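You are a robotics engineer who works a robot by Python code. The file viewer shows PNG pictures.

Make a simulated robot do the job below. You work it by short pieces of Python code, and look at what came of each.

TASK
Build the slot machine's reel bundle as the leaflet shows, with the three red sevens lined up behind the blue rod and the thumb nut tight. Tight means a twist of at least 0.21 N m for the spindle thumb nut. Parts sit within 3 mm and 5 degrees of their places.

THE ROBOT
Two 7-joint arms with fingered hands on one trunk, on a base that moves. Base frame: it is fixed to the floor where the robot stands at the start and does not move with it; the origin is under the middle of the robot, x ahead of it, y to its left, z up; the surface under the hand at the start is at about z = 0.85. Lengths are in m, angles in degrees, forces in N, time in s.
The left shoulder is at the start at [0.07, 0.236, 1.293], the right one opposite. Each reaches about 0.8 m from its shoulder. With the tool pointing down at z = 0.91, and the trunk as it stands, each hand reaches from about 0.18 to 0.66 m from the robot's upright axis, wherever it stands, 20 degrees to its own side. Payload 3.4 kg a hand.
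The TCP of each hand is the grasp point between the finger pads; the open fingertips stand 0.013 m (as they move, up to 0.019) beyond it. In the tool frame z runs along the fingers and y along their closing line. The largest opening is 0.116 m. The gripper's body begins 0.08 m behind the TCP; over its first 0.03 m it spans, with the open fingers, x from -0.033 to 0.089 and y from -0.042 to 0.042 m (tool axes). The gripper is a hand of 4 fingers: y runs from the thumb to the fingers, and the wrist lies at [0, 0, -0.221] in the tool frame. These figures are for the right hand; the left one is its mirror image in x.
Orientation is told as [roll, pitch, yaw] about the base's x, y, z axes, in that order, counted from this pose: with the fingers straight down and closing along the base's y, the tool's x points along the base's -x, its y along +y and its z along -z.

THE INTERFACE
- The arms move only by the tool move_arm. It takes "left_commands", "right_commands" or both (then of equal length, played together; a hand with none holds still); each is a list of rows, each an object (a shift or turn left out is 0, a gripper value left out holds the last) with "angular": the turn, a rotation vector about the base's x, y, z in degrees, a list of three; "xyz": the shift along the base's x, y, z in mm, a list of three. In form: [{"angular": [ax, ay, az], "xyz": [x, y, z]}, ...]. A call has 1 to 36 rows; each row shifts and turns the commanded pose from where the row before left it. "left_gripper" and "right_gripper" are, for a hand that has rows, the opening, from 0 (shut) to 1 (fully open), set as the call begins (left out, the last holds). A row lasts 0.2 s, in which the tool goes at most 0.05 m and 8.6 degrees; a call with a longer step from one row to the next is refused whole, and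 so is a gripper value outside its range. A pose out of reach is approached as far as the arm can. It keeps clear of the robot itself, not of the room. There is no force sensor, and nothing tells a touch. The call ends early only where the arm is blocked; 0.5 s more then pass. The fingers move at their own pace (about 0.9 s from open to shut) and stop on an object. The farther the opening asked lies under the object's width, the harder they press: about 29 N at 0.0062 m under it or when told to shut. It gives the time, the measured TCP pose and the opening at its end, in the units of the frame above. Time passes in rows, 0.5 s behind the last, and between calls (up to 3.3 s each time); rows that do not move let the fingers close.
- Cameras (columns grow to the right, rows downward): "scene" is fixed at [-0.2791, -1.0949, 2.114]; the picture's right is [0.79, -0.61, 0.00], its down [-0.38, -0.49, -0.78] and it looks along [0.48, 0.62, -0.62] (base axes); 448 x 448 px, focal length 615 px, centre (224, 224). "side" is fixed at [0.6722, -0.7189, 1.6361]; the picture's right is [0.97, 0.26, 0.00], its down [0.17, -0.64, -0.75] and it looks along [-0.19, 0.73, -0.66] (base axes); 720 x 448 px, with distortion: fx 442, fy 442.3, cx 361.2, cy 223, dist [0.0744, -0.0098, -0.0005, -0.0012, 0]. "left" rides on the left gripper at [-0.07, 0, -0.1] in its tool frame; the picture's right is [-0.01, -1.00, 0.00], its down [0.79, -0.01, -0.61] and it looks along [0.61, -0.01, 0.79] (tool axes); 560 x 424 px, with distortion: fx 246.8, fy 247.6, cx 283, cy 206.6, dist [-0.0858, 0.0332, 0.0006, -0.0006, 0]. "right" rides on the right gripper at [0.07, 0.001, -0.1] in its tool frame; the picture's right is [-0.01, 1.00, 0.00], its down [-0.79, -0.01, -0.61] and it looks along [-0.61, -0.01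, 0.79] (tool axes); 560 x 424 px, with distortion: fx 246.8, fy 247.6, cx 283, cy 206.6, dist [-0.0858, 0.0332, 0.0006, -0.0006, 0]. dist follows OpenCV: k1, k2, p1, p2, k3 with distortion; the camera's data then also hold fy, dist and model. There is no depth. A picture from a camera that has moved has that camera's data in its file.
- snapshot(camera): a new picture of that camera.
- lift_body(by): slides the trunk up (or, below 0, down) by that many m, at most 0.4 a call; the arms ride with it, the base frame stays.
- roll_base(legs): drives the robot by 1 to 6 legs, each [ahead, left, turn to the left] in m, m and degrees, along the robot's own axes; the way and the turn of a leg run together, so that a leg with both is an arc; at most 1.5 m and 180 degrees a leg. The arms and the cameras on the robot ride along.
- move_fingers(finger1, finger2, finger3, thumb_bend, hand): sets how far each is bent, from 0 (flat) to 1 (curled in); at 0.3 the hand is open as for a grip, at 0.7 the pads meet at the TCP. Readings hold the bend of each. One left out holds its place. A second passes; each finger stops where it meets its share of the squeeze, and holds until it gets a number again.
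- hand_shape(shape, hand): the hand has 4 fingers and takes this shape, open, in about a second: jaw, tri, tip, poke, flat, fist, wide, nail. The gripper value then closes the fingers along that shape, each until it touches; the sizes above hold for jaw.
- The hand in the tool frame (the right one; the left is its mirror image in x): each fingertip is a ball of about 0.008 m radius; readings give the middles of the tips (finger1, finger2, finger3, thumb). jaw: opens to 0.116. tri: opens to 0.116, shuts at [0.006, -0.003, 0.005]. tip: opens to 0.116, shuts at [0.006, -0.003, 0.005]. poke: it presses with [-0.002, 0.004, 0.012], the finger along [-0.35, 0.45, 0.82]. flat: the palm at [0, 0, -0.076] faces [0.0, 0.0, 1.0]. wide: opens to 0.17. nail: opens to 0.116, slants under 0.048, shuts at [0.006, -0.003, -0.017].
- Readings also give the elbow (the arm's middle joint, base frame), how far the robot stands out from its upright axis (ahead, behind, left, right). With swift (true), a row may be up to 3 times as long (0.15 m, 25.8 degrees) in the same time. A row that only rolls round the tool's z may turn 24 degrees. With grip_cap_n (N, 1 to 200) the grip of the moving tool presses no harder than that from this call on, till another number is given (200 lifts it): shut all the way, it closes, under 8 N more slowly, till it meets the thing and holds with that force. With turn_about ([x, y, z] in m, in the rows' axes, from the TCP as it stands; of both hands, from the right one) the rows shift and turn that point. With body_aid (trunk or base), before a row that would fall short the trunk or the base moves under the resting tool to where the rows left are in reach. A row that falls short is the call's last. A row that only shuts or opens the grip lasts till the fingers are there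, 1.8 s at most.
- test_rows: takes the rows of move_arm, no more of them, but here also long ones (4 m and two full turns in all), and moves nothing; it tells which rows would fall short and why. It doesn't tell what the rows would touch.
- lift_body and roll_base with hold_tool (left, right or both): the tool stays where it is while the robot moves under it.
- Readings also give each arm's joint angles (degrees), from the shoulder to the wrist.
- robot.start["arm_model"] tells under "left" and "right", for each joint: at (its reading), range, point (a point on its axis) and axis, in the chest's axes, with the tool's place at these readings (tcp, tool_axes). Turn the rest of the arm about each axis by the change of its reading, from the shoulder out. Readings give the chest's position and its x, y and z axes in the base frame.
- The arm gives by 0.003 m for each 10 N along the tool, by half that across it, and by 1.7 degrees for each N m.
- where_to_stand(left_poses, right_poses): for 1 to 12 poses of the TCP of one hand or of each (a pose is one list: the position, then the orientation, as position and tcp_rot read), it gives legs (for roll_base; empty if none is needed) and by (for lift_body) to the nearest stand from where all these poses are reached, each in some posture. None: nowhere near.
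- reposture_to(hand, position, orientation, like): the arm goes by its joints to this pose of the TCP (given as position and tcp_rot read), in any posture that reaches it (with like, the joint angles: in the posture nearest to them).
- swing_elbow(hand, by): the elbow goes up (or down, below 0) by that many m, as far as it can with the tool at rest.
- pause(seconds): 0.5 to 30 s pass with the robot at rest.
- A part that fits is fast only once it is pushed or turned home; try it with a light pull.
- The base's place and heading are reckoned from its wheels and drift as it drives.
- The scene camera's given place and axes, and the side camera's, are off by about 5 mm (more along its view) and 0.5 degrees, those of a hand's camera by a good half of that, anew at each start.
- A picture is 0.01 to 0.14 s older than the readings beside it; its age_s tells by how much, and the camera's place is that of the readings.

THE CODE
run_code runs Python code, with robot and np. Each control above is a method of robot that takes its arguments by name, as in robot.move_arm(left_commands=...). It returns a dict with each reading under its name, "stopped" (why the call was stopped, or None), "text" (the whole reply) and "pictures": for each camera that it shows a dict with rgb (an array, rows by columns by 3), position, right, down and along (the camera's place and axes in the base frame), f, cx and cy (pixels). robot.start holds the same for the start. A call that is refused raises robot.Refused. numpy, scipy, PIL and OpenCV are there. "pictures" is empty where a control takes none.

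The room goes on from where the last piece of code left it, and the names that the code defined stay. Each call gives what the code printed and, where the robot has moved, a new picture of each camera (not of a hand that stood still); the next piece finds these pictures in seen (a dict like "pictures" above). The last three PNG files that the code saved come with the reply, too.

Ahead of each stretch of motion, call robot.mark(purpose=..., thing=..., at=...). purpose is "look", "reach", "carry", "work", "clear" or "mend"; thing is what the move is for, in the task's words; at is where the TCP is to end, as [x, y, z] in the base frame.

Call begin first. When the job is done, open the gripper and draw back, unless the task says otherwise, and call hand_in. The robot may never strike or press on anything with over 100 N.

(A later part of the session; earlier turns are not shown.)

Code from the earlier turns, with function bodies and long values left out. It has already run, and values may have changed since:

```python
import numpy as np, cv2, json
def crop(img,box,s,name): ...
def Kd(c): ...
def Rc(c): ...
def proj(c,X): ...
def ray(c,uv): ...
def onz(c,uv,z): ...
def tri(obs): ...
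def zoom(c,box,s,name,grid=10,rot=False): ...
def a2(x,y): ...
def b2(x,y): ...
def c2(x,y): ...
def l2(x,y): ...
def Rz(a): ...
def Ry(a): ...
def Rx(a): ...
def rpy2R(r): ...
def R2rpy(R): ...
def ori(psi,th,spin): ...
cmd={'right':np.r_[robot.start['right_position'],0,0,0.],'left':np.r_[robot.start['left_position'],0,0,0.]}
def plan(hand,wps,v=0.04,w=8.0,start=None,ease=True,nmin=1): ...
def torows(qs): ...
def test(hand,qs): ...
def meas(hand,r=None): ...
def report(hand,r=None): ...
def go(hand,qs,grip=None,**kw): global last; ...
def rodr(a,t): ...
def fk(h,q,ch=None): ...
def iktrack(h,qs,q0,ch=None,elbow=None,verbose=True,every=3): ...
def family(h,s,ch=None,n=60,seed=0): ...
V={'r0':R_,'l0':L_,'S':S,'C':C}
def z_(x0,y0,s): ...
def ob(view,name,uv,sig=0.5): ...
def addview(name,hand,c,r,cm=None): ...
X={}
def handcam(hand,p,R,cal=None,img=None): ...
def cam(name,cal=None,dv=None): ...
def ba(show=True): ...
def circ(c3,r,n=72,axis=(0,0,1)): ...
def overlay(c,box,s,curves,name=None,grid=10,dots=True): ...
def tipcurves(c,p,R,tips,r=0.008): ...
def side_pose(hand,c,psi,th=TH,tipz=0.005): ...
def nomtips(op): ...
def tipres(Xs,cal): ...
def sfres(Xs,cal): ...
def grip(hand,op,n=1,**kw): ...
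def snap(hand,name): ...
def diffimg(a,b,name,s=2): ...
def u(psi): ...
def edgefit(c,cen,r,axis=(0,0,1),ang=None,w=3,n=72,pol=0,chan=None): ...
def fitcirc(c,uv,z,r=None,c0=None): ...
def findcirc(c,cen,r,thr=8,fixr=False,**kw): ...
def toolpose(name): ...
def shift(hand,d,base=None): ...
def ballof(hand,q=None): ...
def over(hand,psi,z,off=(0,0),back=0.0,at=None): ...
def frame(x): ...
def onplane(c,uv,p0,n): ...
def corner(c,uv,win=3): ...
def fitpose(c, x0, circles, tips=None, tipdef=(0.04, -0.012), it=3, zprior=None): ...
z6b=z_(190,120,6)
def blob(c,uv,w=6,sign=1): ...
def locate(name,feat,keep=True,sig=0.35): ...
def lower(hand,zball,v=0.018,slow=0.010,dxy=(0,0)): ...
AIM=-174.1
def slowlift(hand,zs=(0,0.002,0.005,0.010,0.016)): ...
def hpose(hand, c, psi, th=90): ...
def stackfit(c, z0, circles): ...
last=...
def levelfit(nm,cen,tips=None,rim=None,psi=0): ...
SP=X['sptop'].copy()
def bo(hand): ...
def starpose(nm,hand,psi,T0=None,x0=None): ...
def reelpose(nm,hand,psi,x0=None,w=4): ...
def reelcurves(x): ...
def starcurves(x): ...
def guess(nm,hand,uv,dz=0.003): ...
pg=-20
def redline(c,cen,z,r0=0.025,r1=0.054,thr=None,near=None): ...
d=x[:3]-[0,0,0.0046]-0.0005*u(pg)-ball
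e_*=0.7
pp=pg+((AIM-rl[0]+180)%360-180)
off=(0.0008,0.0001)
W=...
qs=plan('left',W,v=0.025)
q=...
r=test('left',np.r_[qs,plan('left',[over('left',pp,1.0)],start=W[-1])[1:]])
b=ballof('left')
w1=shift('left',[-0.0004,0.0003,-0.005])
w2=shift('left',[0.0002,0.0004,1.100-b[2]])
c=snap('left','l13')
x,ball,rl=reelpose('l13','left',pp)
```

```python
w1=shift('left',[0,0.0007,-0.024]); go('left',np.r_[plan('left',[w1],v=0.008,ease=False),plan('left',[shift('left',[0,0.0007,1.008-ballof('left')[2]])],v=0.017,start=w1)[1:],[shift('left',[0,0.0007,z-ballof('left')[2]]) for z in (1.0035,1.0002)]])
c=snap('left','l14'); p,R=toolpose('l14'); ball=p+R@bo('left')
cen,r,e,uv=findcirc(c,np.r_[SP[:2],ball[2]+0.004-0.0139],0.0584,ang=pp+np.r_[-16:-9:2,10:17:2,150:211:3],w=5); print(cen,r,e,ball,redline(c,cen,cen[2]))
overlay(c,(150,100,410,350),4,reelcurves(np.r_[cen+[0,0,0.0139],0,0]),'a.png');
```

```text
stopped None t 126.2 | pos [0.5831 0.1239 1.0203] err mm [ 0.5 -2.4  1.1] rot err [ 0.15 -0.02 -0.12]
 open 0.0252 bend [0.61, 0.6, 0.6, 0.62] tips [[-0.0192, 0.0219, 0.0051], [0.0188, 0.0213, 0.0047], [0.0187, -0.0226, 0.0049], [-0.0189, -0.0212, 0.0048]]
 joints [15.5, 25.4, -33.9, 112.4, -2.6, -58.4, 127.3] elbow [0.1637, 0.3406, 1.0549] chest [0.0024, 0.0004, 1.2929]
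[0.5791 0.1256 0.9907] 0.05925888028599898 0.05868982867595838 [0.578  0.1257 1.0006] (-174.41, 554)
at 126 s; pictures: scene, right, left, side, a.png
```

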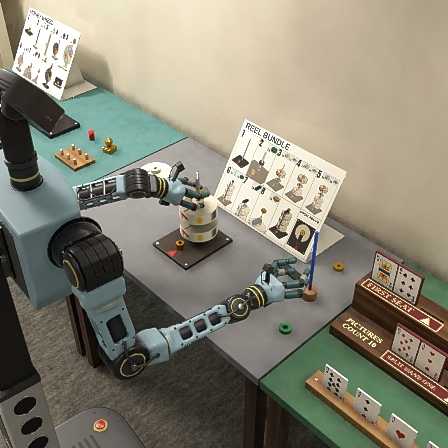

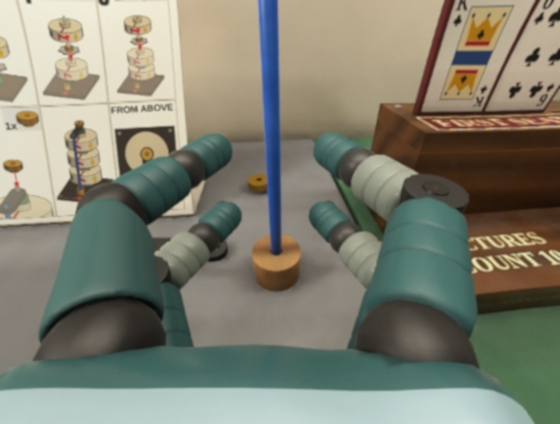

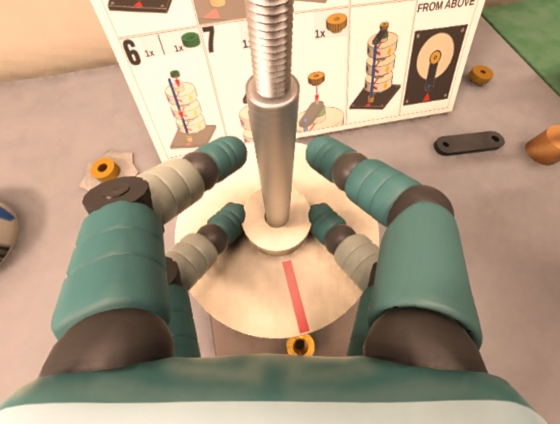

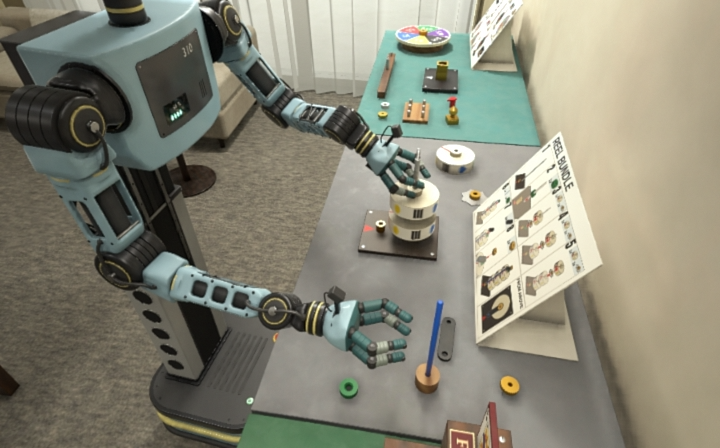

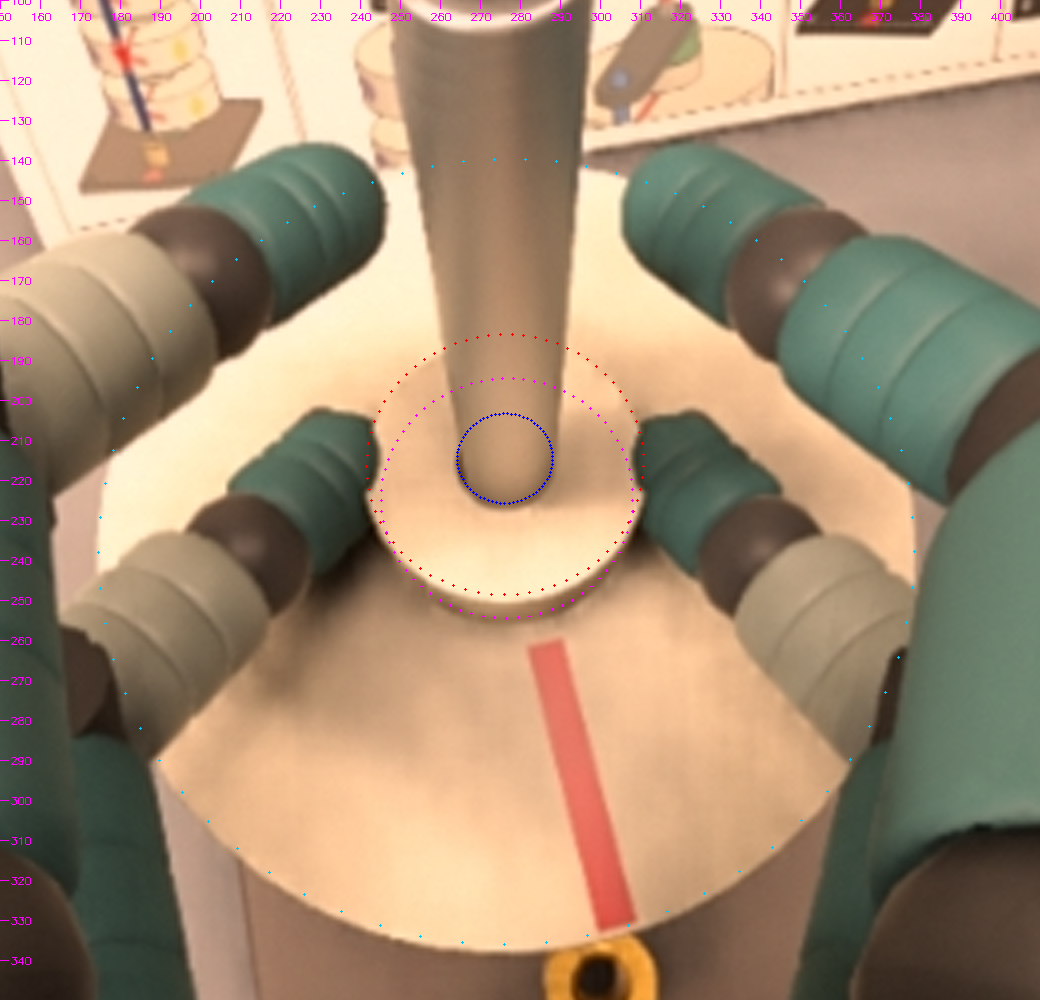

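```python
zoom(V['l14'],(230,0,320,120),9,'c.png')
sC=X['starC'].copy(); pg=8; b=ballof('left')
w1=side_pose('left',b-0.008*u(pp)+[0,0,0.012],pp); w2=side_pose('left',b-0.05*u(pp)+[0,0,0.028],pp)
W=[w1,w2,side_pose('left',[0.545,0.235,1.03],-3),side_pose('left',[0.67,0.325,0.95],6),side_pose('left',sC+[-0.003,0,0.035],pg),side_pose('left',sC+[0,0,0.013],pg)]
qs=plan('left',W,v=0.03); r=test('left',np.r_[qs,[side_pose('left',sC+[0,0,-0.005],pg)]])
if 'short' not in r['text']:
    robot.mark(purpose='clear',thing='reel',at=[float(x) for x in w2[:3]])
    grip('left',0.050)
    k=int(np.argmin(np.linalg.norm(qs[:,:3]-w2[:3],axis=1)))
    go('left',qs[:k+1])
    c=snap('left','l15'); c=locate('l15',{'socket':blob(c,proj(c,X['socket'])[0],7,-1),'nut':blob(c,proj(c,X['nut'])[0],3,-1)},keep=False)
    print('reel 2 line',redline(c,SP,0.9904,near=AIM), stackfit(c,1.004,[(0.018,0,pp+np.r_[120:241:5]),(0.0584,-0.0139,pp+np.r_[15:50:3,-50:-15:3,160:201:3])]))
    robot.mark(purpose='reach',thing='star wheel',at=[float(x) for x in side_pose('left',sC-[0,0,0.004],pg)[:3]])
    go('left',qs[k:])
    c=snap('left','l16'); cen,r,e,uv=findcirc(c,sC,0.00615,w=5); print(cen,r,e)
    overlay(c,(190,120,370,310),6,starcurves(np.r_[cen,0,0]),'a.png'); zoom(V['l15'],(140,60,420,350),3,'b.png')
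```

```text
17 rows: every row is in reach
left fingertips at the last pose, as now bent (base frame): [[0.742, 0.353, 0.892], [0.723, 0.352, 0.859], [0.729, 0.308, 0.859], [0.748, 0.312, 0.892]]
stopped None t 129.6 | pos [0.5818 0.1254 1.0189] err mm [-0.8 -0.9 -0.3] rot err [ 0.16  0.08 -0.12]
 open 0.0497 bend [0.53, 0.52, 0.52, 0.53] tips [[-0.0185, 0.0334, 0.0053], [0.0189, 0.0337, 0.0048], [0.0189, -0.0345, 0.0052], [-0.0198, -0.0317, 0.0045]]
 joints [15.3, 25.5, -33.8, 112.6, -2.5, -58.3, 127.3] elbow [0.1621, 0.3422, 1.0557] chest [0.0022, 0.0006, 1.2929]
stopped None t 130.9 | pos [0.5351 0.1484 1.0471] err mm [ 0.8  1.4 -0.8] rot err [ 0.23  0.17 -0.03]
 open 0.0491 bend [0.53, 0.53, 0.53, 0.53] tips [[-0.0185, 0.0334, 0.0053], [0.0189, 0.0337, 0.0048], [0.0191, -0.0325, 0.0038], [-0.0198, -0.0317, 0.0045]]
 joints [8.7, 32.3, -30.0, 126.9, -0.5, -64.5, 128.4] elbow [0.1341, 0.3718, 1.062] chest [0.0027, 0.0006, 1.2932]
located l15 [0.04 0.34 0.1 ] [-0.01 -0.01 -0.1 ] res [-0.2 -0.1  0.2  0.1]
reel 2 line (-173.65, 260) [(np.float64(1.0055), np.float64(0.0184), np.float64(0.88)), (np.float64(0.9913), np.float64(0.0584), np.float64(0.84))]
stopped None t 134.0 | pos [0.7313 0.3315 0.8952] err mm [-0.2  0.2 -1.3] rot err [ 0.01 -0.1   0.1 ]
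 open 0.0492 bend [0.53, 0.53, 0.53, 0.53] tips [[-0.0185, 0.0334, 0.0053], [0.0189, 0.0337, 0.0048], [0.0191, -0.0325, 0.0038], [-0.0192, -0.0323, 0.0047]]
 joints [36.3, 17.6, -23.2, 46.0, -2.0, -20.6, 124.1] elbow [0.2455, 0.3107, 1.0951] chest [0.0029, 0.0007, 1.2936]
[0.7264 0.3305 0.8645] 0.006194466538919005 0.029659780934200144
at 134 s; pictures: scene, right, left, side, c.png, a.png, b.png
```

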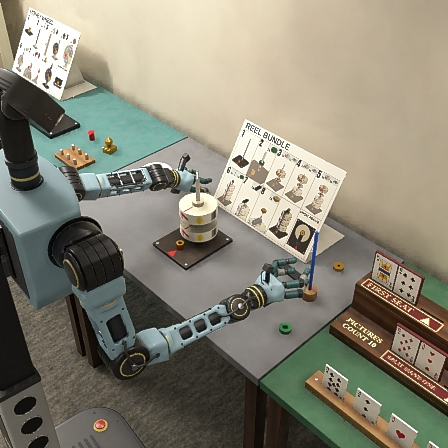

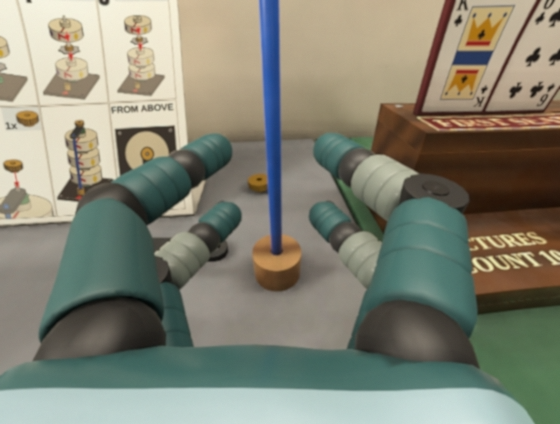

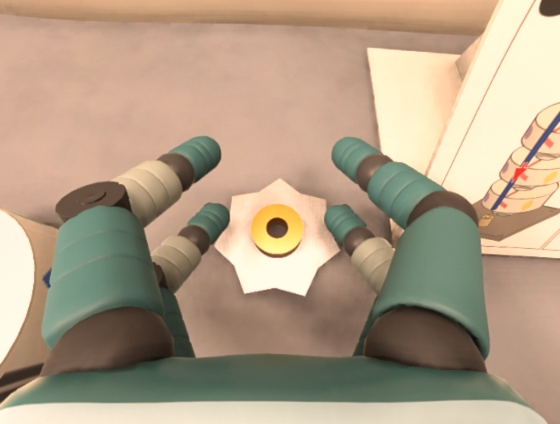

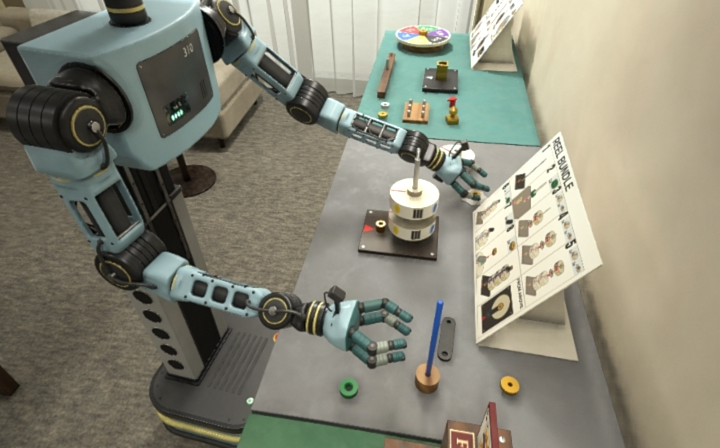

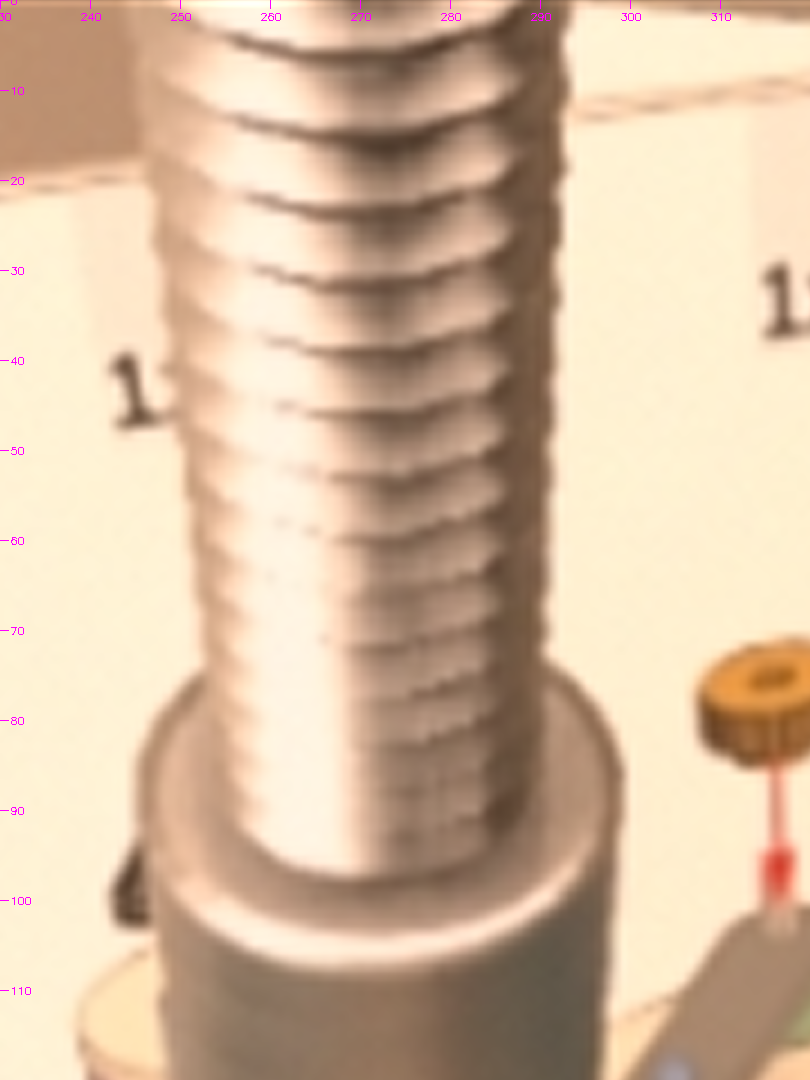

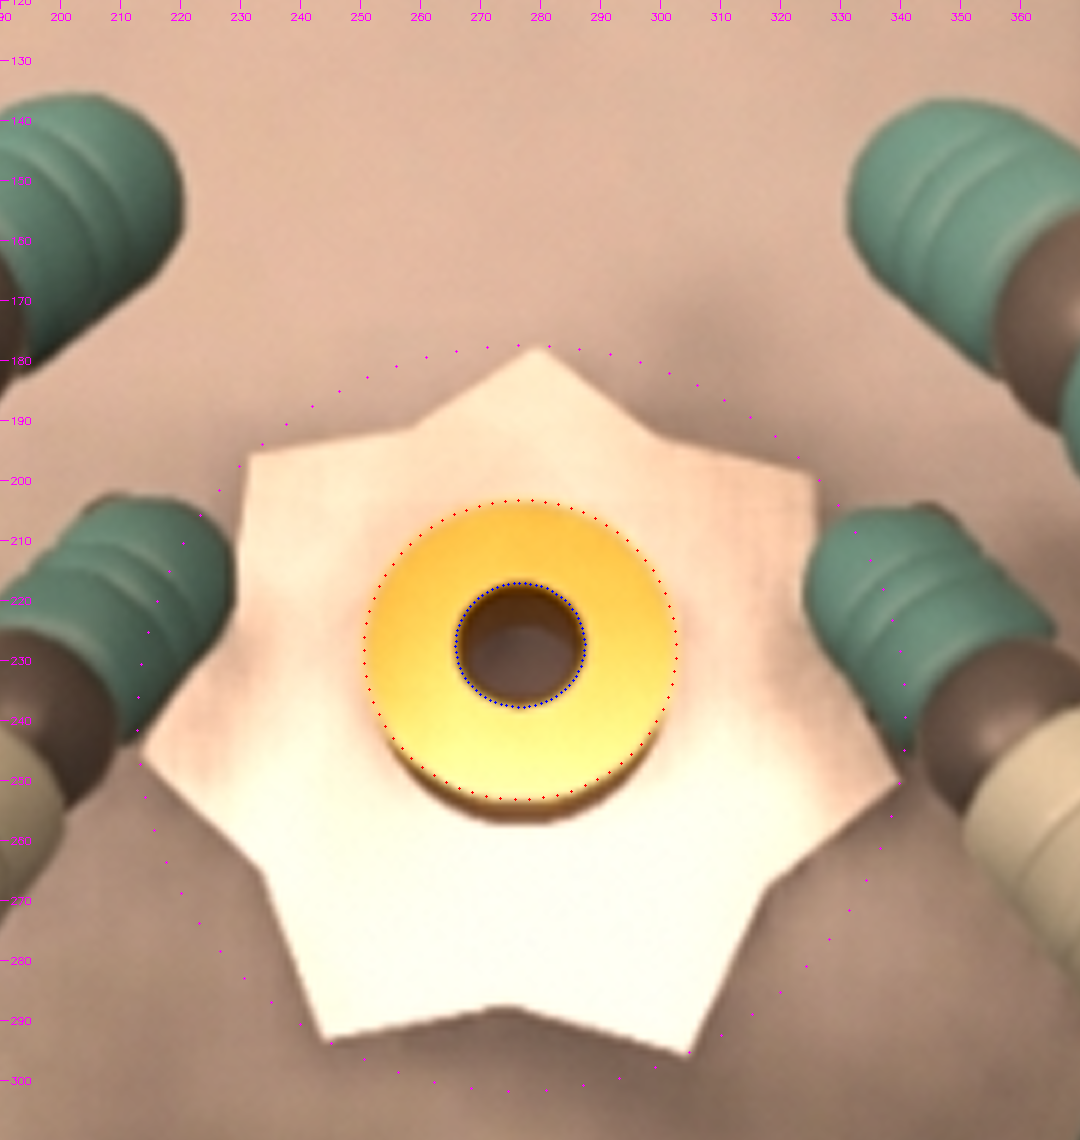

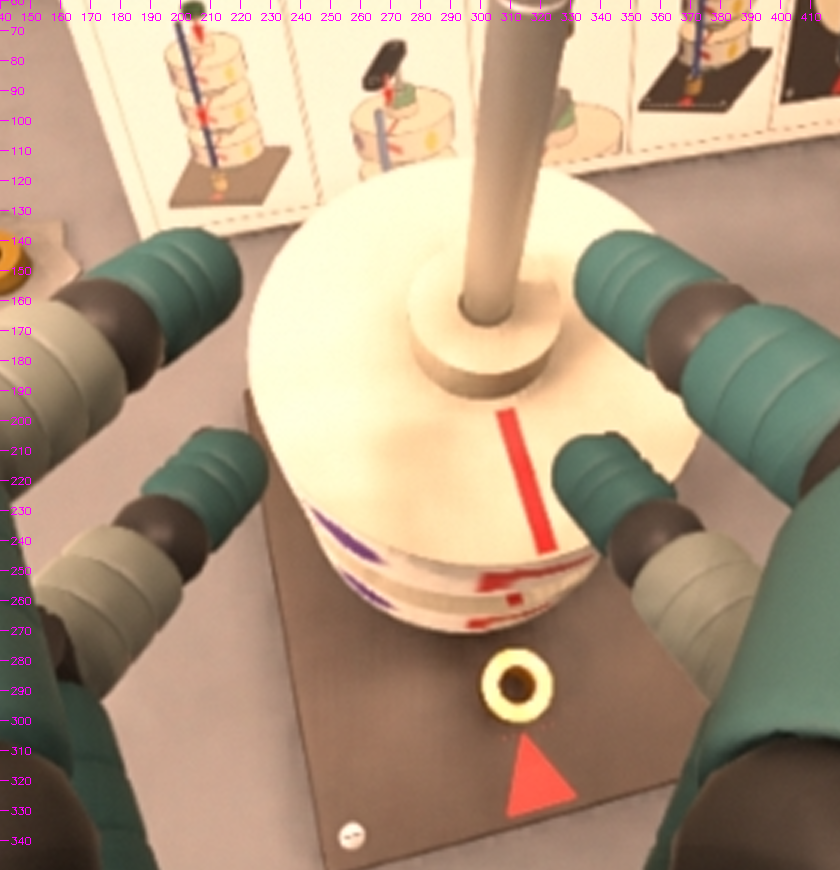

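```python
TC=[z6b(*t) for t in [(537,346),(817,478),(902,780),(690,1057),(323,1041),(140,754),(248,455)]]
x,T,ball=starpose('l16','left',pg,TC,np.r_[cen,0,0])
d=x[:3]-[0,0,0.0042]-0.0005*u(pg)-ball; print(d)
go('left',plan('left',[shift('left',d)],v=0.007))
def predtips(nm_old,x,T,nm_new):
    p_,R_s=frame(x); P3=onplane(cam(nm_old),T,p_-0.0132*R_s[:,2],R_s[:,2]); return proj(cam(nm_new),P3)
c=snap('left','l17'); T2=predtips('l16',x,T,'l17'); print(T2)
x,T2,ball=starpose('l17','left',pg,T2[[0,3,4,1,6]],np.r_[x[:3],0,0])
e_=x[:3]-[0,0,0.0042]-0.0005*u(pg)-ball; e_=np.clip(e_,-0.001,0.001)*0.7; print(e_)
q=shift('left',e_)
go('left',np.array([cmd['left'],q,q,q,q,q]),grip=0.020/0.116)
slowlift('left')
c=snap('left','l18'); x,T,ball=starpose('l18','left',pg,T2)
overlay(c,(190,120,370,310),6,starcurves(x),'a.png');
```

```text
l16 off mm (fwd,left,up) [ -0.86   0.04 -12.02] tilt (roll,pitch) [0.09 0.13] radii [0.0062 0.0151] 0.25
[-0.0013 -0.0001 -0.0162]
stopped None t 135.8 | pos [0.7307 0.33   0.8802] err mm [ 0.6 -1.1 -0.1] rot err [ 0.06 -0.09  0.19]
 open 0.0492 bend [0.53, 0.53, 0.53, 0.53] tips [[-0.0185, 0.0334, 0.0053], [0.0189, 0.0337, 0.0048], [0.0191, -0.0325, 0.0038], [-0.0192, -0.0323, 0.0047]]
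 joints [37.3, 15.7, -22.0, 40.7, -4.7, -17.0, 124.7] elbow [0.2529, 0.2996, 1.0978] chest [0.003, 0.0007, 1.2936]
[[279.0745 163.3557]
 [328.7945 186.7166]
 [345.2637 240.761 ]
 [306.1588 291.329 ]
 [239.2776 288.3324]
 [205.9189 236.1296]
 [226.5814 182.7445]]
l17 off mm (fwd,left,up) [0.07 0.4  4.13] tilt (roll,pitch) [0.3  0.14] radii [0.0062 0.0151] 0.16
[-0.0003  0.0002 -0.    ]
stopped None t 137.9 | pos [0.7302 0.3301 0.8806] err mm [ 0.4 -1.3  0.4] rot err [ 0.01 -0.1   0.1 ]
 open 0.0199 bend [0.64, 0.61, 0.61, 0.63] tips [[-0.0189, 0.0175, 0.0049], [0.019, 0.0214, 0.0052], [0.0197, -0.0199, 0.0065], [-0.019, -0.0176, 0.0056]]
 joints [37.2, 15.8, -22.1, 41.0, -4.5, -17.2, 124.7] elbow [0.2517, 0.3027, 1.0991] chest [0.0028, 0.0007, 1.2936]
stopped None t 139.3 | pos [0.7287 0.3312 0.8964] err mm [-1.1 -0.2  0.2] rot err [ 0.05  0.01 -0.01]
 open 0.0211 bend [0.64, 0.62, 0.62, 0.63] tips [[-0.0189, 0.0175, 0.0049], [0.019, 0.0214, 0.0052], [0.019, -0.0206, 0.0047], [-0.019, -0.0176, 0.0056]]
 joints [35.5, 17.8, -22.5, 47.3, -1.8, -21.2, 123.4] elbow [0.245, 0.3079, 1.093] chest [0.0033, 0.0009, 1.2936]
l18 off mm (fwd,left,up) [ 0.18 -0.18  3.57] tilt (roll,pitch) [ 0.89 -0.7 ] radii [0.0062 0.015 ] 0.26
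at 139 s; pictures: scene, left, side, a.png
```

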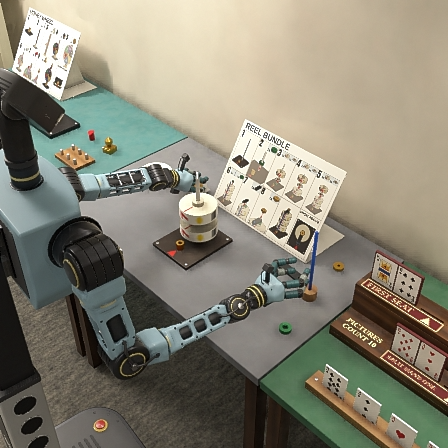

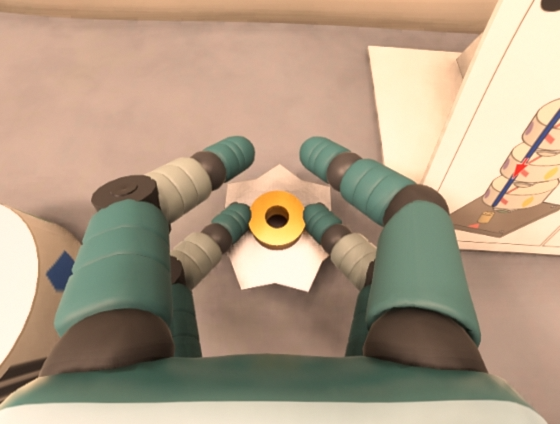

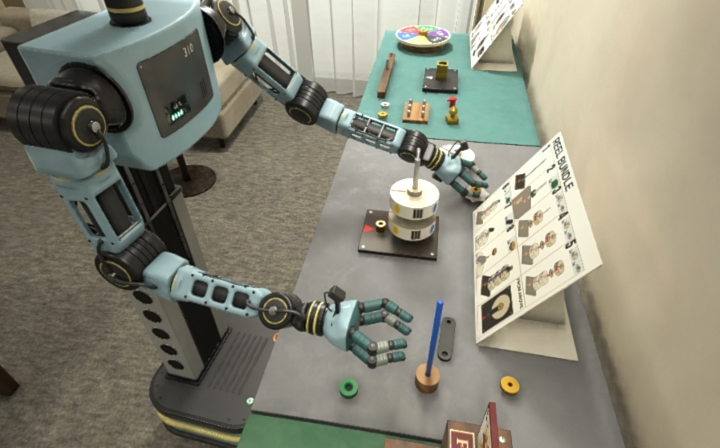

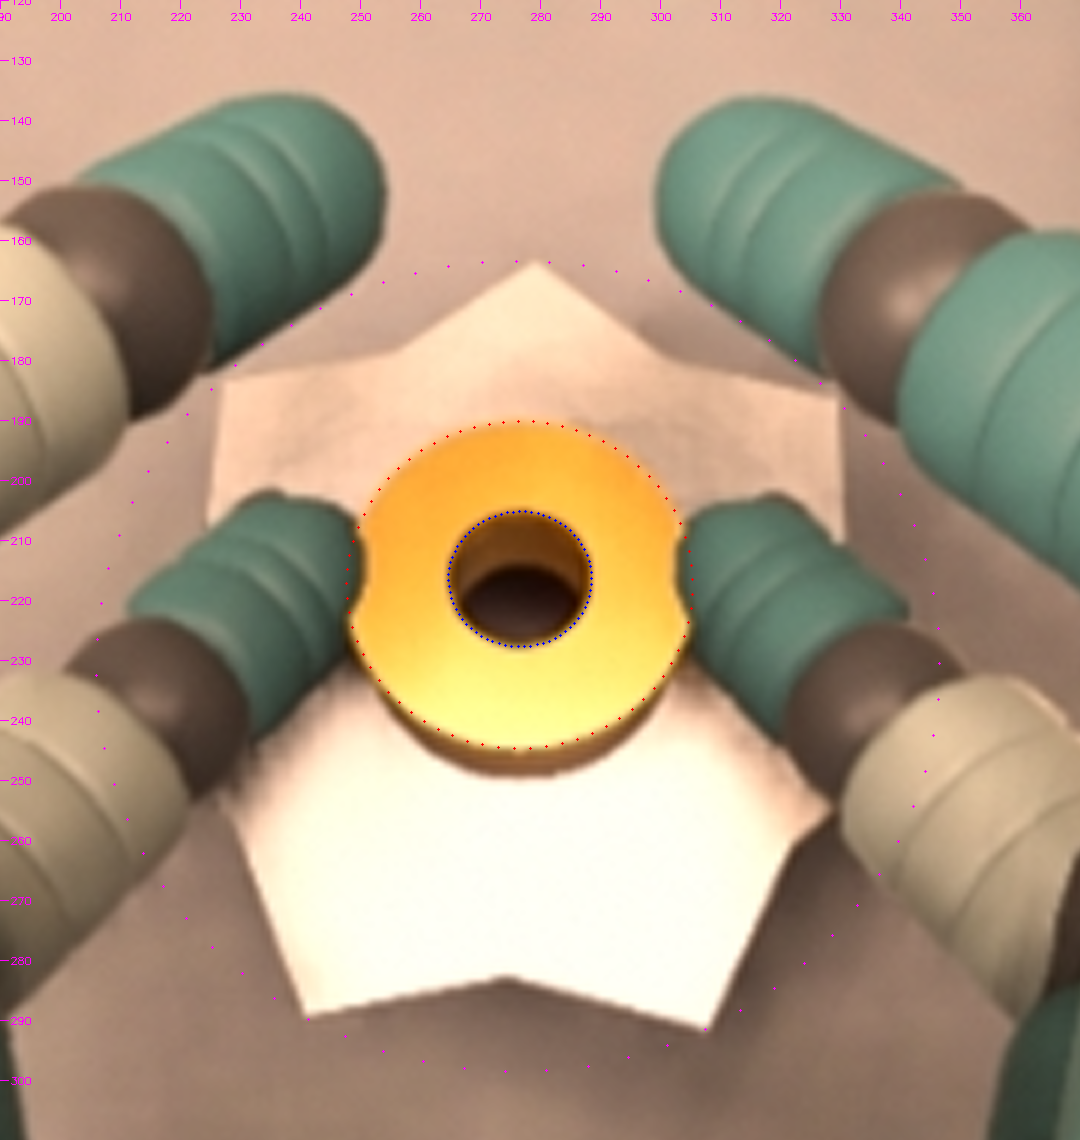

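```python
PL=-8; b=ballof('left'); off=(0.0002,-0.0001)
W=[side_pose('left',b+[-0.008,0.002,0.035],pg),side_pose('left',[0.655,0.295,1.05],3),over('left',PL+3,1.135,off,at=SP+[0.012,0.07,0]),over('left',PL,1.135,off,at=SP+[0.001,0.012,0]),over('left',PL,1.1295,off)]
qs=plan('left',W,v=0.025)
for q in qs: 
    bb=ballof('left',q); print(np.round([np.linalg.norm(bb[:2]-SP[:2]),bb[2]],3),end=' ')
r=test('left',np.r_[qs,plan('left',[over('left',PL,1.01)],start=W[-1])[1:]])
def starauto(nm,hand,psi,T,uvh):
    # follow the hole from its last pixel place, then the tips
    c=cam(nm); g=guess(nm,hand,uvh); cen,r,e,uv=findcirc(c,g[:3],0.0062,w=6,fixr=True,pol=1); duv=proj(c,cen)[0]-uvh
    x,T,ball=starpose(nm,hand,psi,T+duv,np.r_[cen,0,0]); return x,T,ball,proj(c,x[:3])[0]
uvh=proj(c,x[:3])[0]
if 'short' not in r['text']:
    robot.mark(purpose='carry',thing='star wheel',at=[float(x) for x in over('left',PL,1.017)[:3]])
    go('left',qs)
    c=snap('left','l19'); c=locate('l19',{'socket':blob(c,proj(c,X['socket'])[0],5,-1),'nut':blob(c,proj(c,X['nut'])[0],3,-1),'reelC':blob(c,proj(c,X['reelC'])[0],5,-1)},keep=False)
    x,T,ball,uvh=starauto('l19','left',PL,T,uvh); p_,R_s=frame(x)
    d=SP-(p_-0.011*R_s[:,2]); print('to the spindle',d,'ball vs cmd',ball-ballof('left'))
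    overlay(c,(190,140,380,350),6,starcurves(x)+[circ(SP,0.004)],'a.png')
```

```text
[0.252 0.877] [0.251 0.889] [0.249 0.913] [0.243 0.936] [0.236 0.959] [0.226 0.981] [0.216 1.002] [0.204 1.023] [0.191 1.043] [0.177 1.062] [0.161 1.08 ] [0.144 1.097] [0.126 1.112] [0.106 1.125] [0.084 1.134] [0.06  1.135] [0.035 1.135] [0.011 1.135] [0.   1.13] 22 rows: every row is in reach
left fingertips at the last pose, as now bent (base frame): [[0.6, 0.14, 1.043], [0.581, 0.145, 1.01], [0.576, 0.106, 1.01], [0.595, 0.105, 1.043]]
stopped None t 143.6 | pos [0.5841 0.1247 1.1495] err mm [ 1.1 -0.6  1. ] rot err [ 0.11  0.08 -0.13]
 open 0.0204 bend [0.64, 0.62, 0.62, 0.63] tips [[-0.0189, 0.0175, 0.0049], [0.019, 0.0214, 0.0052], [0.0196, -0.0183, 0.0052], [-0.019, -0.0176, 0.0056]]
 joints [32.8, 27.1, -33.4, 121.5, 10.3, -79.9, 126.3] elbow [0.2246, 0.3449, 1.095] chest [0.0031, 0.0009, 1.2938]
located l19 [-0.62  0.45 -0.05] [0.04 0.04 0.05] res [-0.1 -0.1  0.1  0.1 -0.1  0.2]
l19 off mm (fwd,left,up) [0.41 0.04 3.2 ] tilt (roll,pitch) [ 0.16 -1.56] radii [0.0062 0.015 ] 0.36
to the spindle [-0.0007 -0.0002 -0.0114] ball vs cmd [0.0002 0.0001 0.0001]
at 144 s; pictures: scene, right, left, side, a.png
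```

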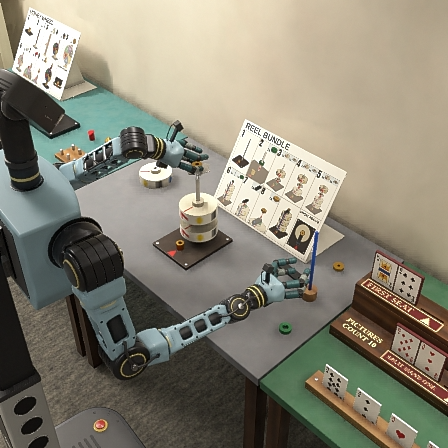

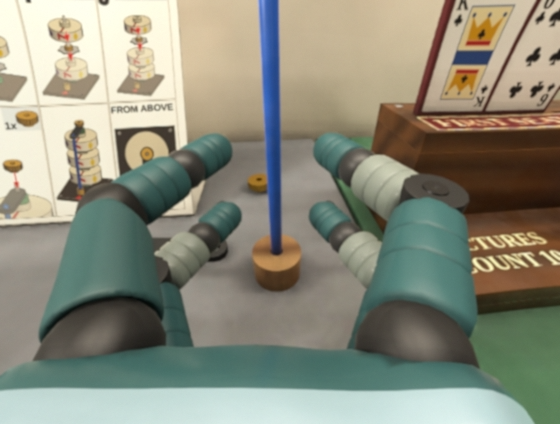

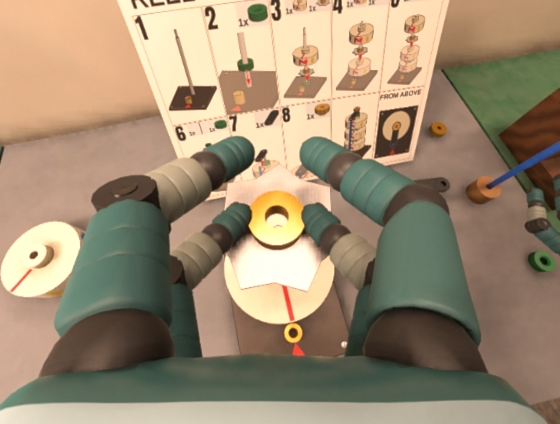

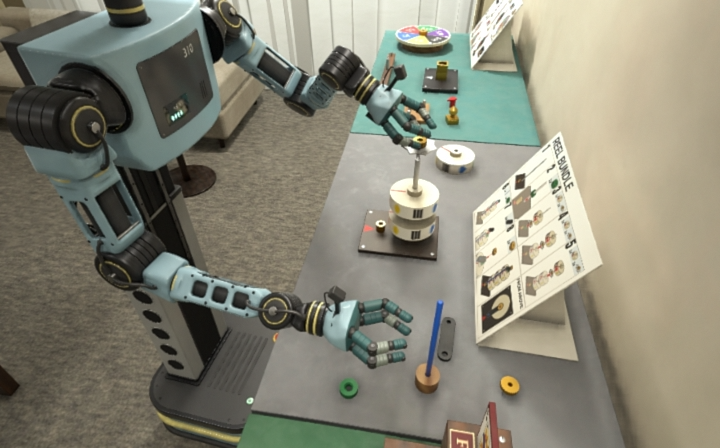

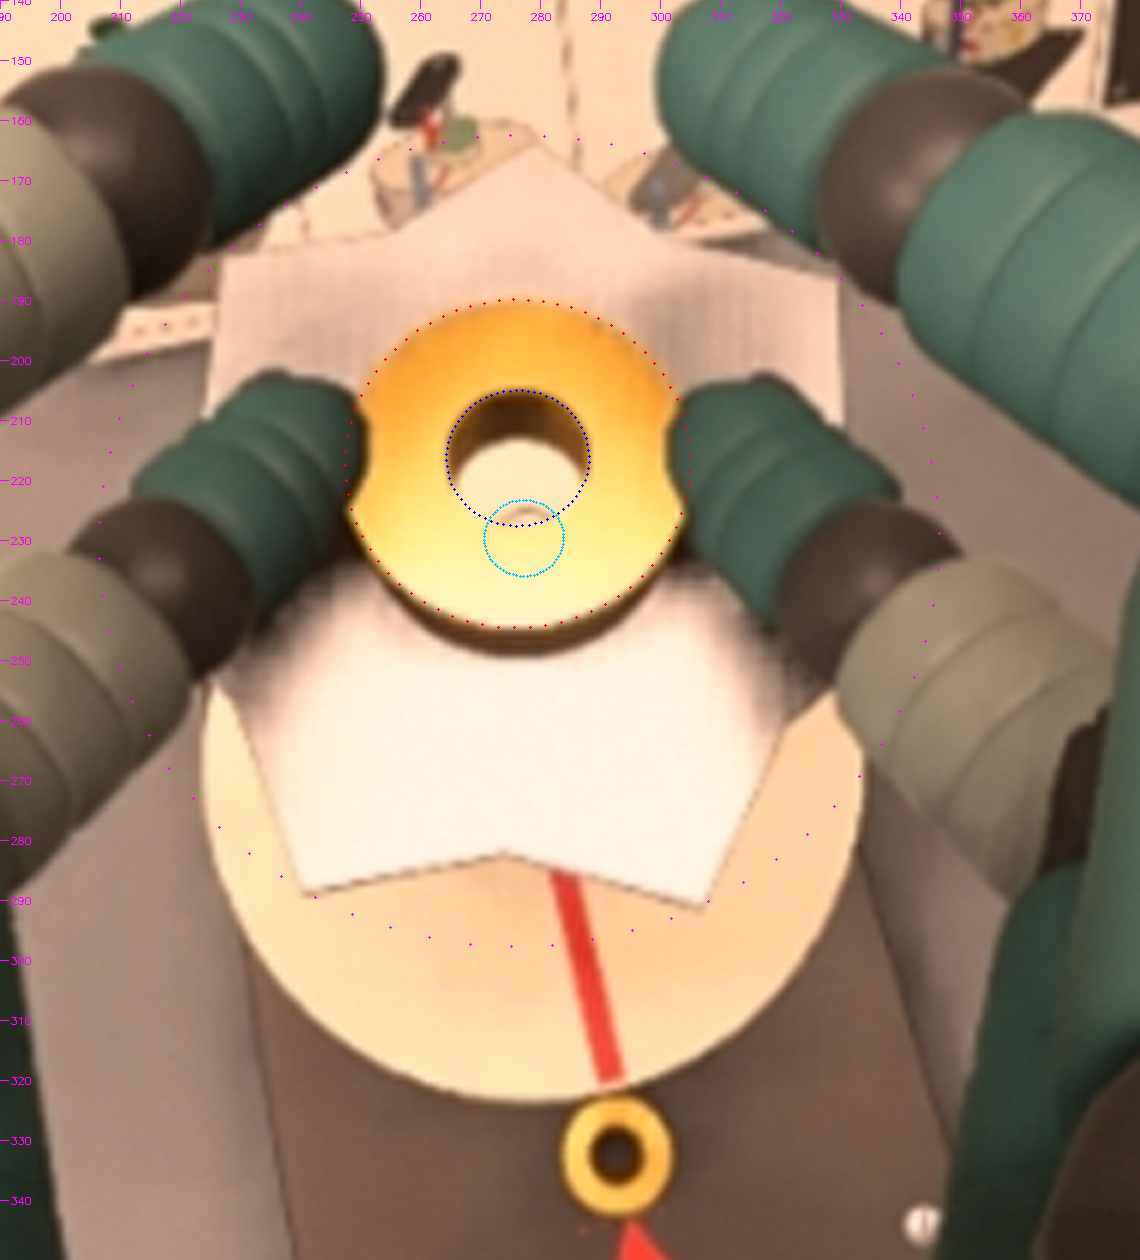

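```python
w1=shift('left',[-0.0007,-0.0001,-0.005]); w2=shift('left',[-0.0006,0,-0.056])
go('left',np.r_[plan('left',[w1]),plan('left',[w2],v=0.007,start=w1,ease=False)[1:]])
c=snap('left','l20'); x,T,ball=starpose('l20','left',PL,T,np.r_[x[:3]+[-0.0006,0,-0.056],x[3:5]]); print(x[:3]-SP)
if (x[2]-ball[2])<0.005 and abs(x[3])<6 and abs(x[4])<6:
    lower('left',1.0176,v=0.014)
    c=snap('left','l21'); p,R=toolpose('l21'); x,T,ball=starpose('l21','left',PL,T,np.r_[SP[:2],(p+R@bo('left'))[2]+0.003,0,0]); print(x[:3])
overlay(c,(190,140,380,350),5,starcurves(x),'a.png');
```

```text
stopped None t 146.0 | pos [0.5811 0.1239 1.0923] err mm [-1.3 -1.4 -0.2] rot err [ 0.11  0.08 -0.13]
 open 0.0204 bend [0.64, 0.62, 0.62, 0.63] tips [[-0.0189, 0.0175, 0.0049], [0.0192, 0.0195, 0.005], [0.0196, -0.0183, 0.0052], [-0.019, -0.0176, 0.0056]]
 joints [25.4, 28.6, -35.7, 119.1, 4.7, -70.9, 128.9] elbow [0.1975, 0.3501, 1.0782] chest [0.0037, 0.0004, 1.2935]
l20 off mm (fwd,left,up) [ 0.32 -0.16  3.04] tilt (roll,pitch) [ 0.64 -2.31] radii [0.0061 0.015 ] 0.33
[-0.0005 -0.0012 -0.0344]
stopped None t 148.2 | pos [0.583  0.124  1.0371] err mm [ 0.6 -1.3  0.5] rot err [0.18 0.18 0.26]
 open 0.0204 bend [0.64, 0.62, 0.62, 0.63] tips [[-0.0189, 0.0175, 0.0049], [0.0192, 0.0195, 0.005], [0.0196, -0.0183, 0.0052], [-0.019, -0.0176, 0.0056]]
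 joints [20.3, 29.1, -37.8, 114.4, -0.6, -62.2, 132.0] elbow [0.1774, 0.3544, 1.0698] chest [0.0029, 0.0004, 1.2931]
l21 off mm (fwd,left,up) [ 0.22 -0.15  3.78] tilt (roll,pitch) [ 1.14 -1.94] radii [0.0063 0.0151] 0.31
[0.5782 0.1253 1.0213]
at 148 s; pictures: scene, left, side, a.png
```

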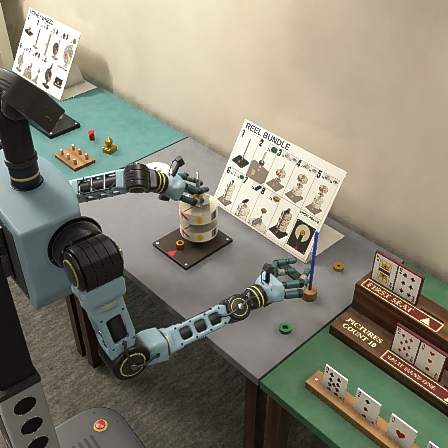

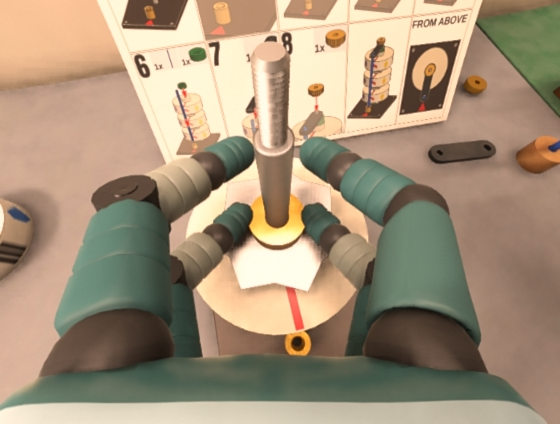

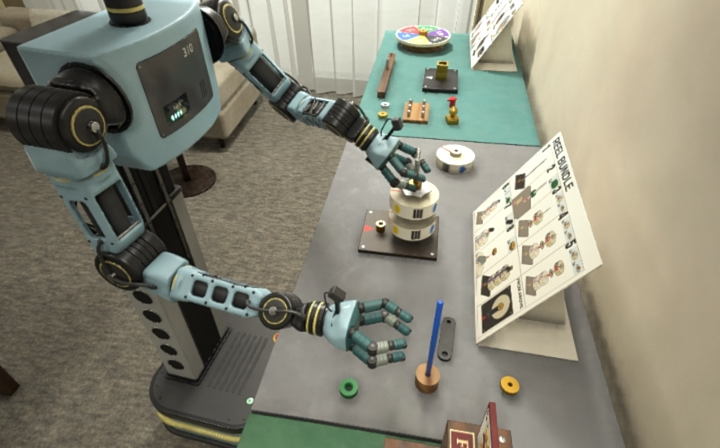

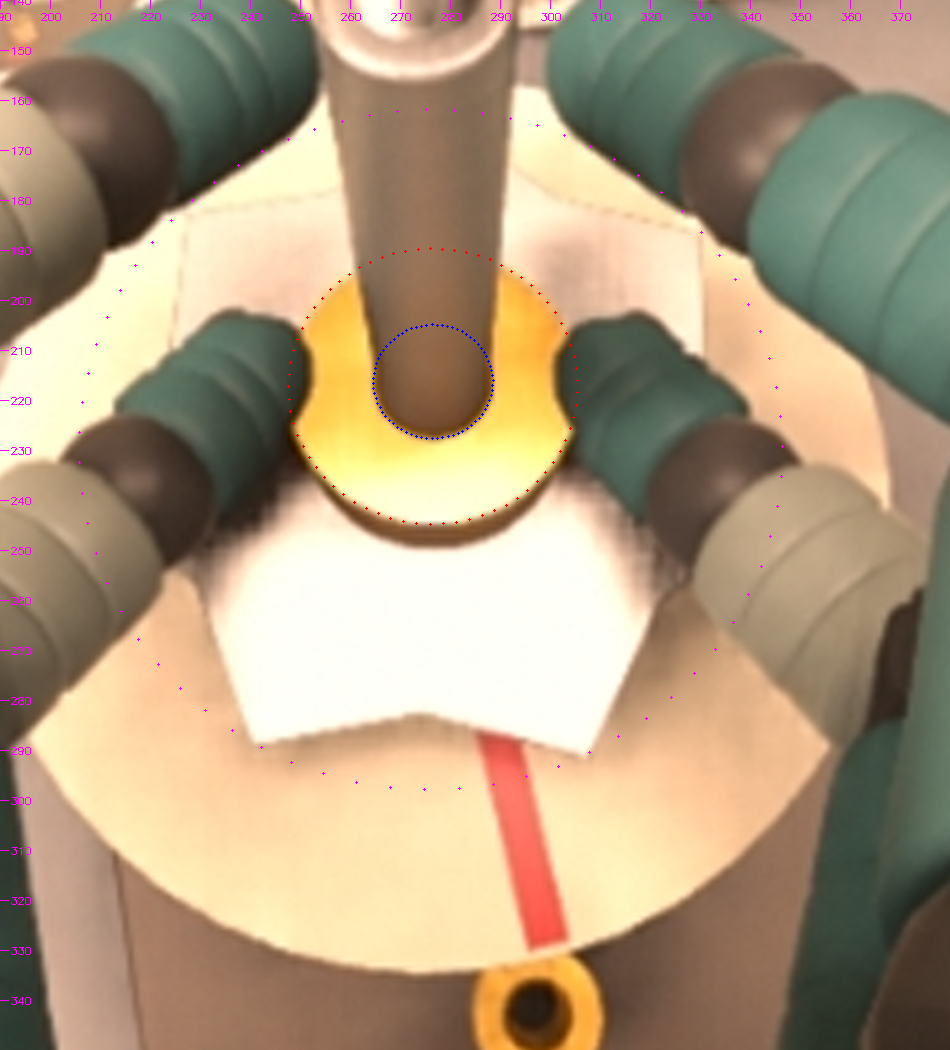

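```python
rC=X['reelC'].copy(); b=ballof('left')
def pathC(pg):
    w1=side_pose('left',b-0.008*u(PL)+[0,0,0.012],PL); w2=side_pose('left',b-0.045*u(PL)+[0,0,0.026],PL)
    W=[w1,w2,side_pose('left',[0.54,0.25,1.04],PL-2),side_pose('left',rC+[-0.03,-0.04,0.075],pg+1),side_pose('left',rC+[0,0,0.013],pg)]
    qs=plan('left',W,v=0.033); pp=pg+40.5
    g_=side_pose('left',rC-[0,0,0.005],pg)
    W2=[side_pose('left',rC+[-0.004,-0.006,0.05],pg),side_pose('left',[0.615,0.32,1.10],pg+20),over('left',pp-5,1.168,at=SP+[0.008,0.085,0]),over('left',pp,1.168),over('left',pp,1.065)]
    return qs,np.r_[qs,[g_],plan('left',W2,start=g_,v=0.03)[1:]],w2
for pg in (-12,-15,-18):
    qs,allq,w2=pathC(pg); print(pg); o=iktrack('left',allq,last['left_joint angles'],every=7); test('left',allq)
```

```text
-12
0 [ 0.582  0.125  1.037 -8.    60.     0.   ] [ 20.  29. -38. 114.  -0. -62. 132.] elb [0.18 0.35 1.07] err 0.0
7 [  0.552   0.285   1.055 -10.23   60.      0.   ] [  2.  62. -16. 122.  26. -42. 129.] elb [0.1  0.47 1.16] err 0.0
14 [  0.64    0.468   0.971 -11.351  60.      0.   ] [ 27.  59. -35.  67. 104. -21.  46.] elb [0.16 0.46 1.17] err 0.0
21 [  0.648   0.464   1.008 -10.284  60.      0.   ] [ 33.  63. -41.  72.  95. -21.  61.] elb [0.16 0.47 1.19] err 0.0
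28 [ 0.616  0.307  1.13  10.008 60.     0.   ] [ 39.  57. -40. 114.  20. -67. 147.] elb [0.19 0.45 1.18] err 0.0
35 [ 0.583  0.128  1.185 28.5   60.     0.   ] [  59.   17.  -57.  105.   -2. -112.  161.] elb [0.31 0.29 1.17] err 0.0
39 [ 0.583  0.128  1.084 28.5   60.     0.   ] [  49.   19.  -63.  101.   -8. -103.  170.] elb [0.28 0.3  1.13] err 0.0
39 rows: every row is in reach
left fingertips at the last pose, as now bent (base frame): [[0.587, 0.149, 1.098], [0.569, 0.142, 1.065], [0.587, 0.109, 1.065], [0.604, 0.119, 1.098]]
-15
0 [ 0.582  0.125  1.037 -8.    60.     0.   ] [ 20.  29. -38. 114.  -0. -62. 132.] elb [0.18 0.35 1.07] err 0.0
7 [  0.552   0.285   1.055 -10.662  60.      0.   ] [  2.  62. -16. 122.  26. -41. 129.] elb [0.1  0.47 1.16] err 0.0
14 [  0.64    0.468   0.971 -14.461  60.      0.   ] [ 27.  57. -32.  64. 109. -26.  37.] elb [0.17 0.46 1.16] err 0.0
21 [  0.648   0.463   1.008 -13.284  60.      0.   ] [ 32.  61. -37.  69. 102. -25.  51.] elb [0.17 0.47 1.18] err 0.0
28 [ 0.617  0.307  1.13   7.007 60.     0.   ] [ 39.  59. -40. 114.  23. -63. 145.] elb [0.18 0.46 1.19] err 0.0
35 [ 0.583  0.128  1.185 25.5   60.     0.   ] [  59.   19.  -57.  107.   -0. -110.  160.] elb [0.31 0.3  1.17] err 0.0
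39 [ 0.583  0.128  1.084 25.5   60.     0.   ] [  49.   22.  -64.  104.   -7. -101.  169.] elb [0.28 0.31 1.13] err 0.0
39 rows: every row is in reach
left fingertips at the last pose, as now bent (base frame): [[0.588, 0.149, 1.098], [0.57, 0.143, 1.065], [0.586, 0.108, 1.065], [0.603, 0.117, 1.098]]
-18
0 [ 0.582  0.125  1.037 -8.    60.     0.   ] [ 20.  29. -38. 114.  -0. -62. 132.] elb [0.18 0.35 1.07] err 0.0
7 [  0.552   0.285   1.055 -10.966  60.      0.   ] [  2.  63. -16. 122.  27. -41. 129.] elb [0.1  0.48 1.16] err 0.0
14 [  0.64    0.468   0.971 -17.517  60.      0.   ] [ 28.  55. -30.  60. 112. -31.  30.] elb [0.17 0.45 1.16] err 0.0
21 [  0.647   0.463   1.008 -16.285  60.      0.   ] [ 31.  60. -34.  66. 106. -29.  42.] elb [0.17 0.46 1.18] err 0.0
28 [ 0.617  0.306  1.13   4.005 60.     0.   ] [ 39.  61. -40. 114.  26. -59. 143.] elb [0.18 0.47 1.19] err 0.0
35 [ 0.583  0.128  1.185 22.5   60.     0.   ] [  58.   21.  -57.  109.    1. -108.  159.] elb [0.3  0.31 1.17] err 0.0
39 [ 0.583  0.128  1.084 22.5   60.     0.   ] [ 49.  24. -64. 106.  -6. -98. 167.] elb [0.27 0.32 1.13] err 0.0
39 rows: every row is in reach
left fingertips at the last pose, as now bent (base frame): [[0.589, 0.148, 1.098], [0.571, 0.143, 1.065], [0.586, 0.108, 1.065], [0.603, 0.116, 1.098]]
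at 148 s; pictures: scene, side
```

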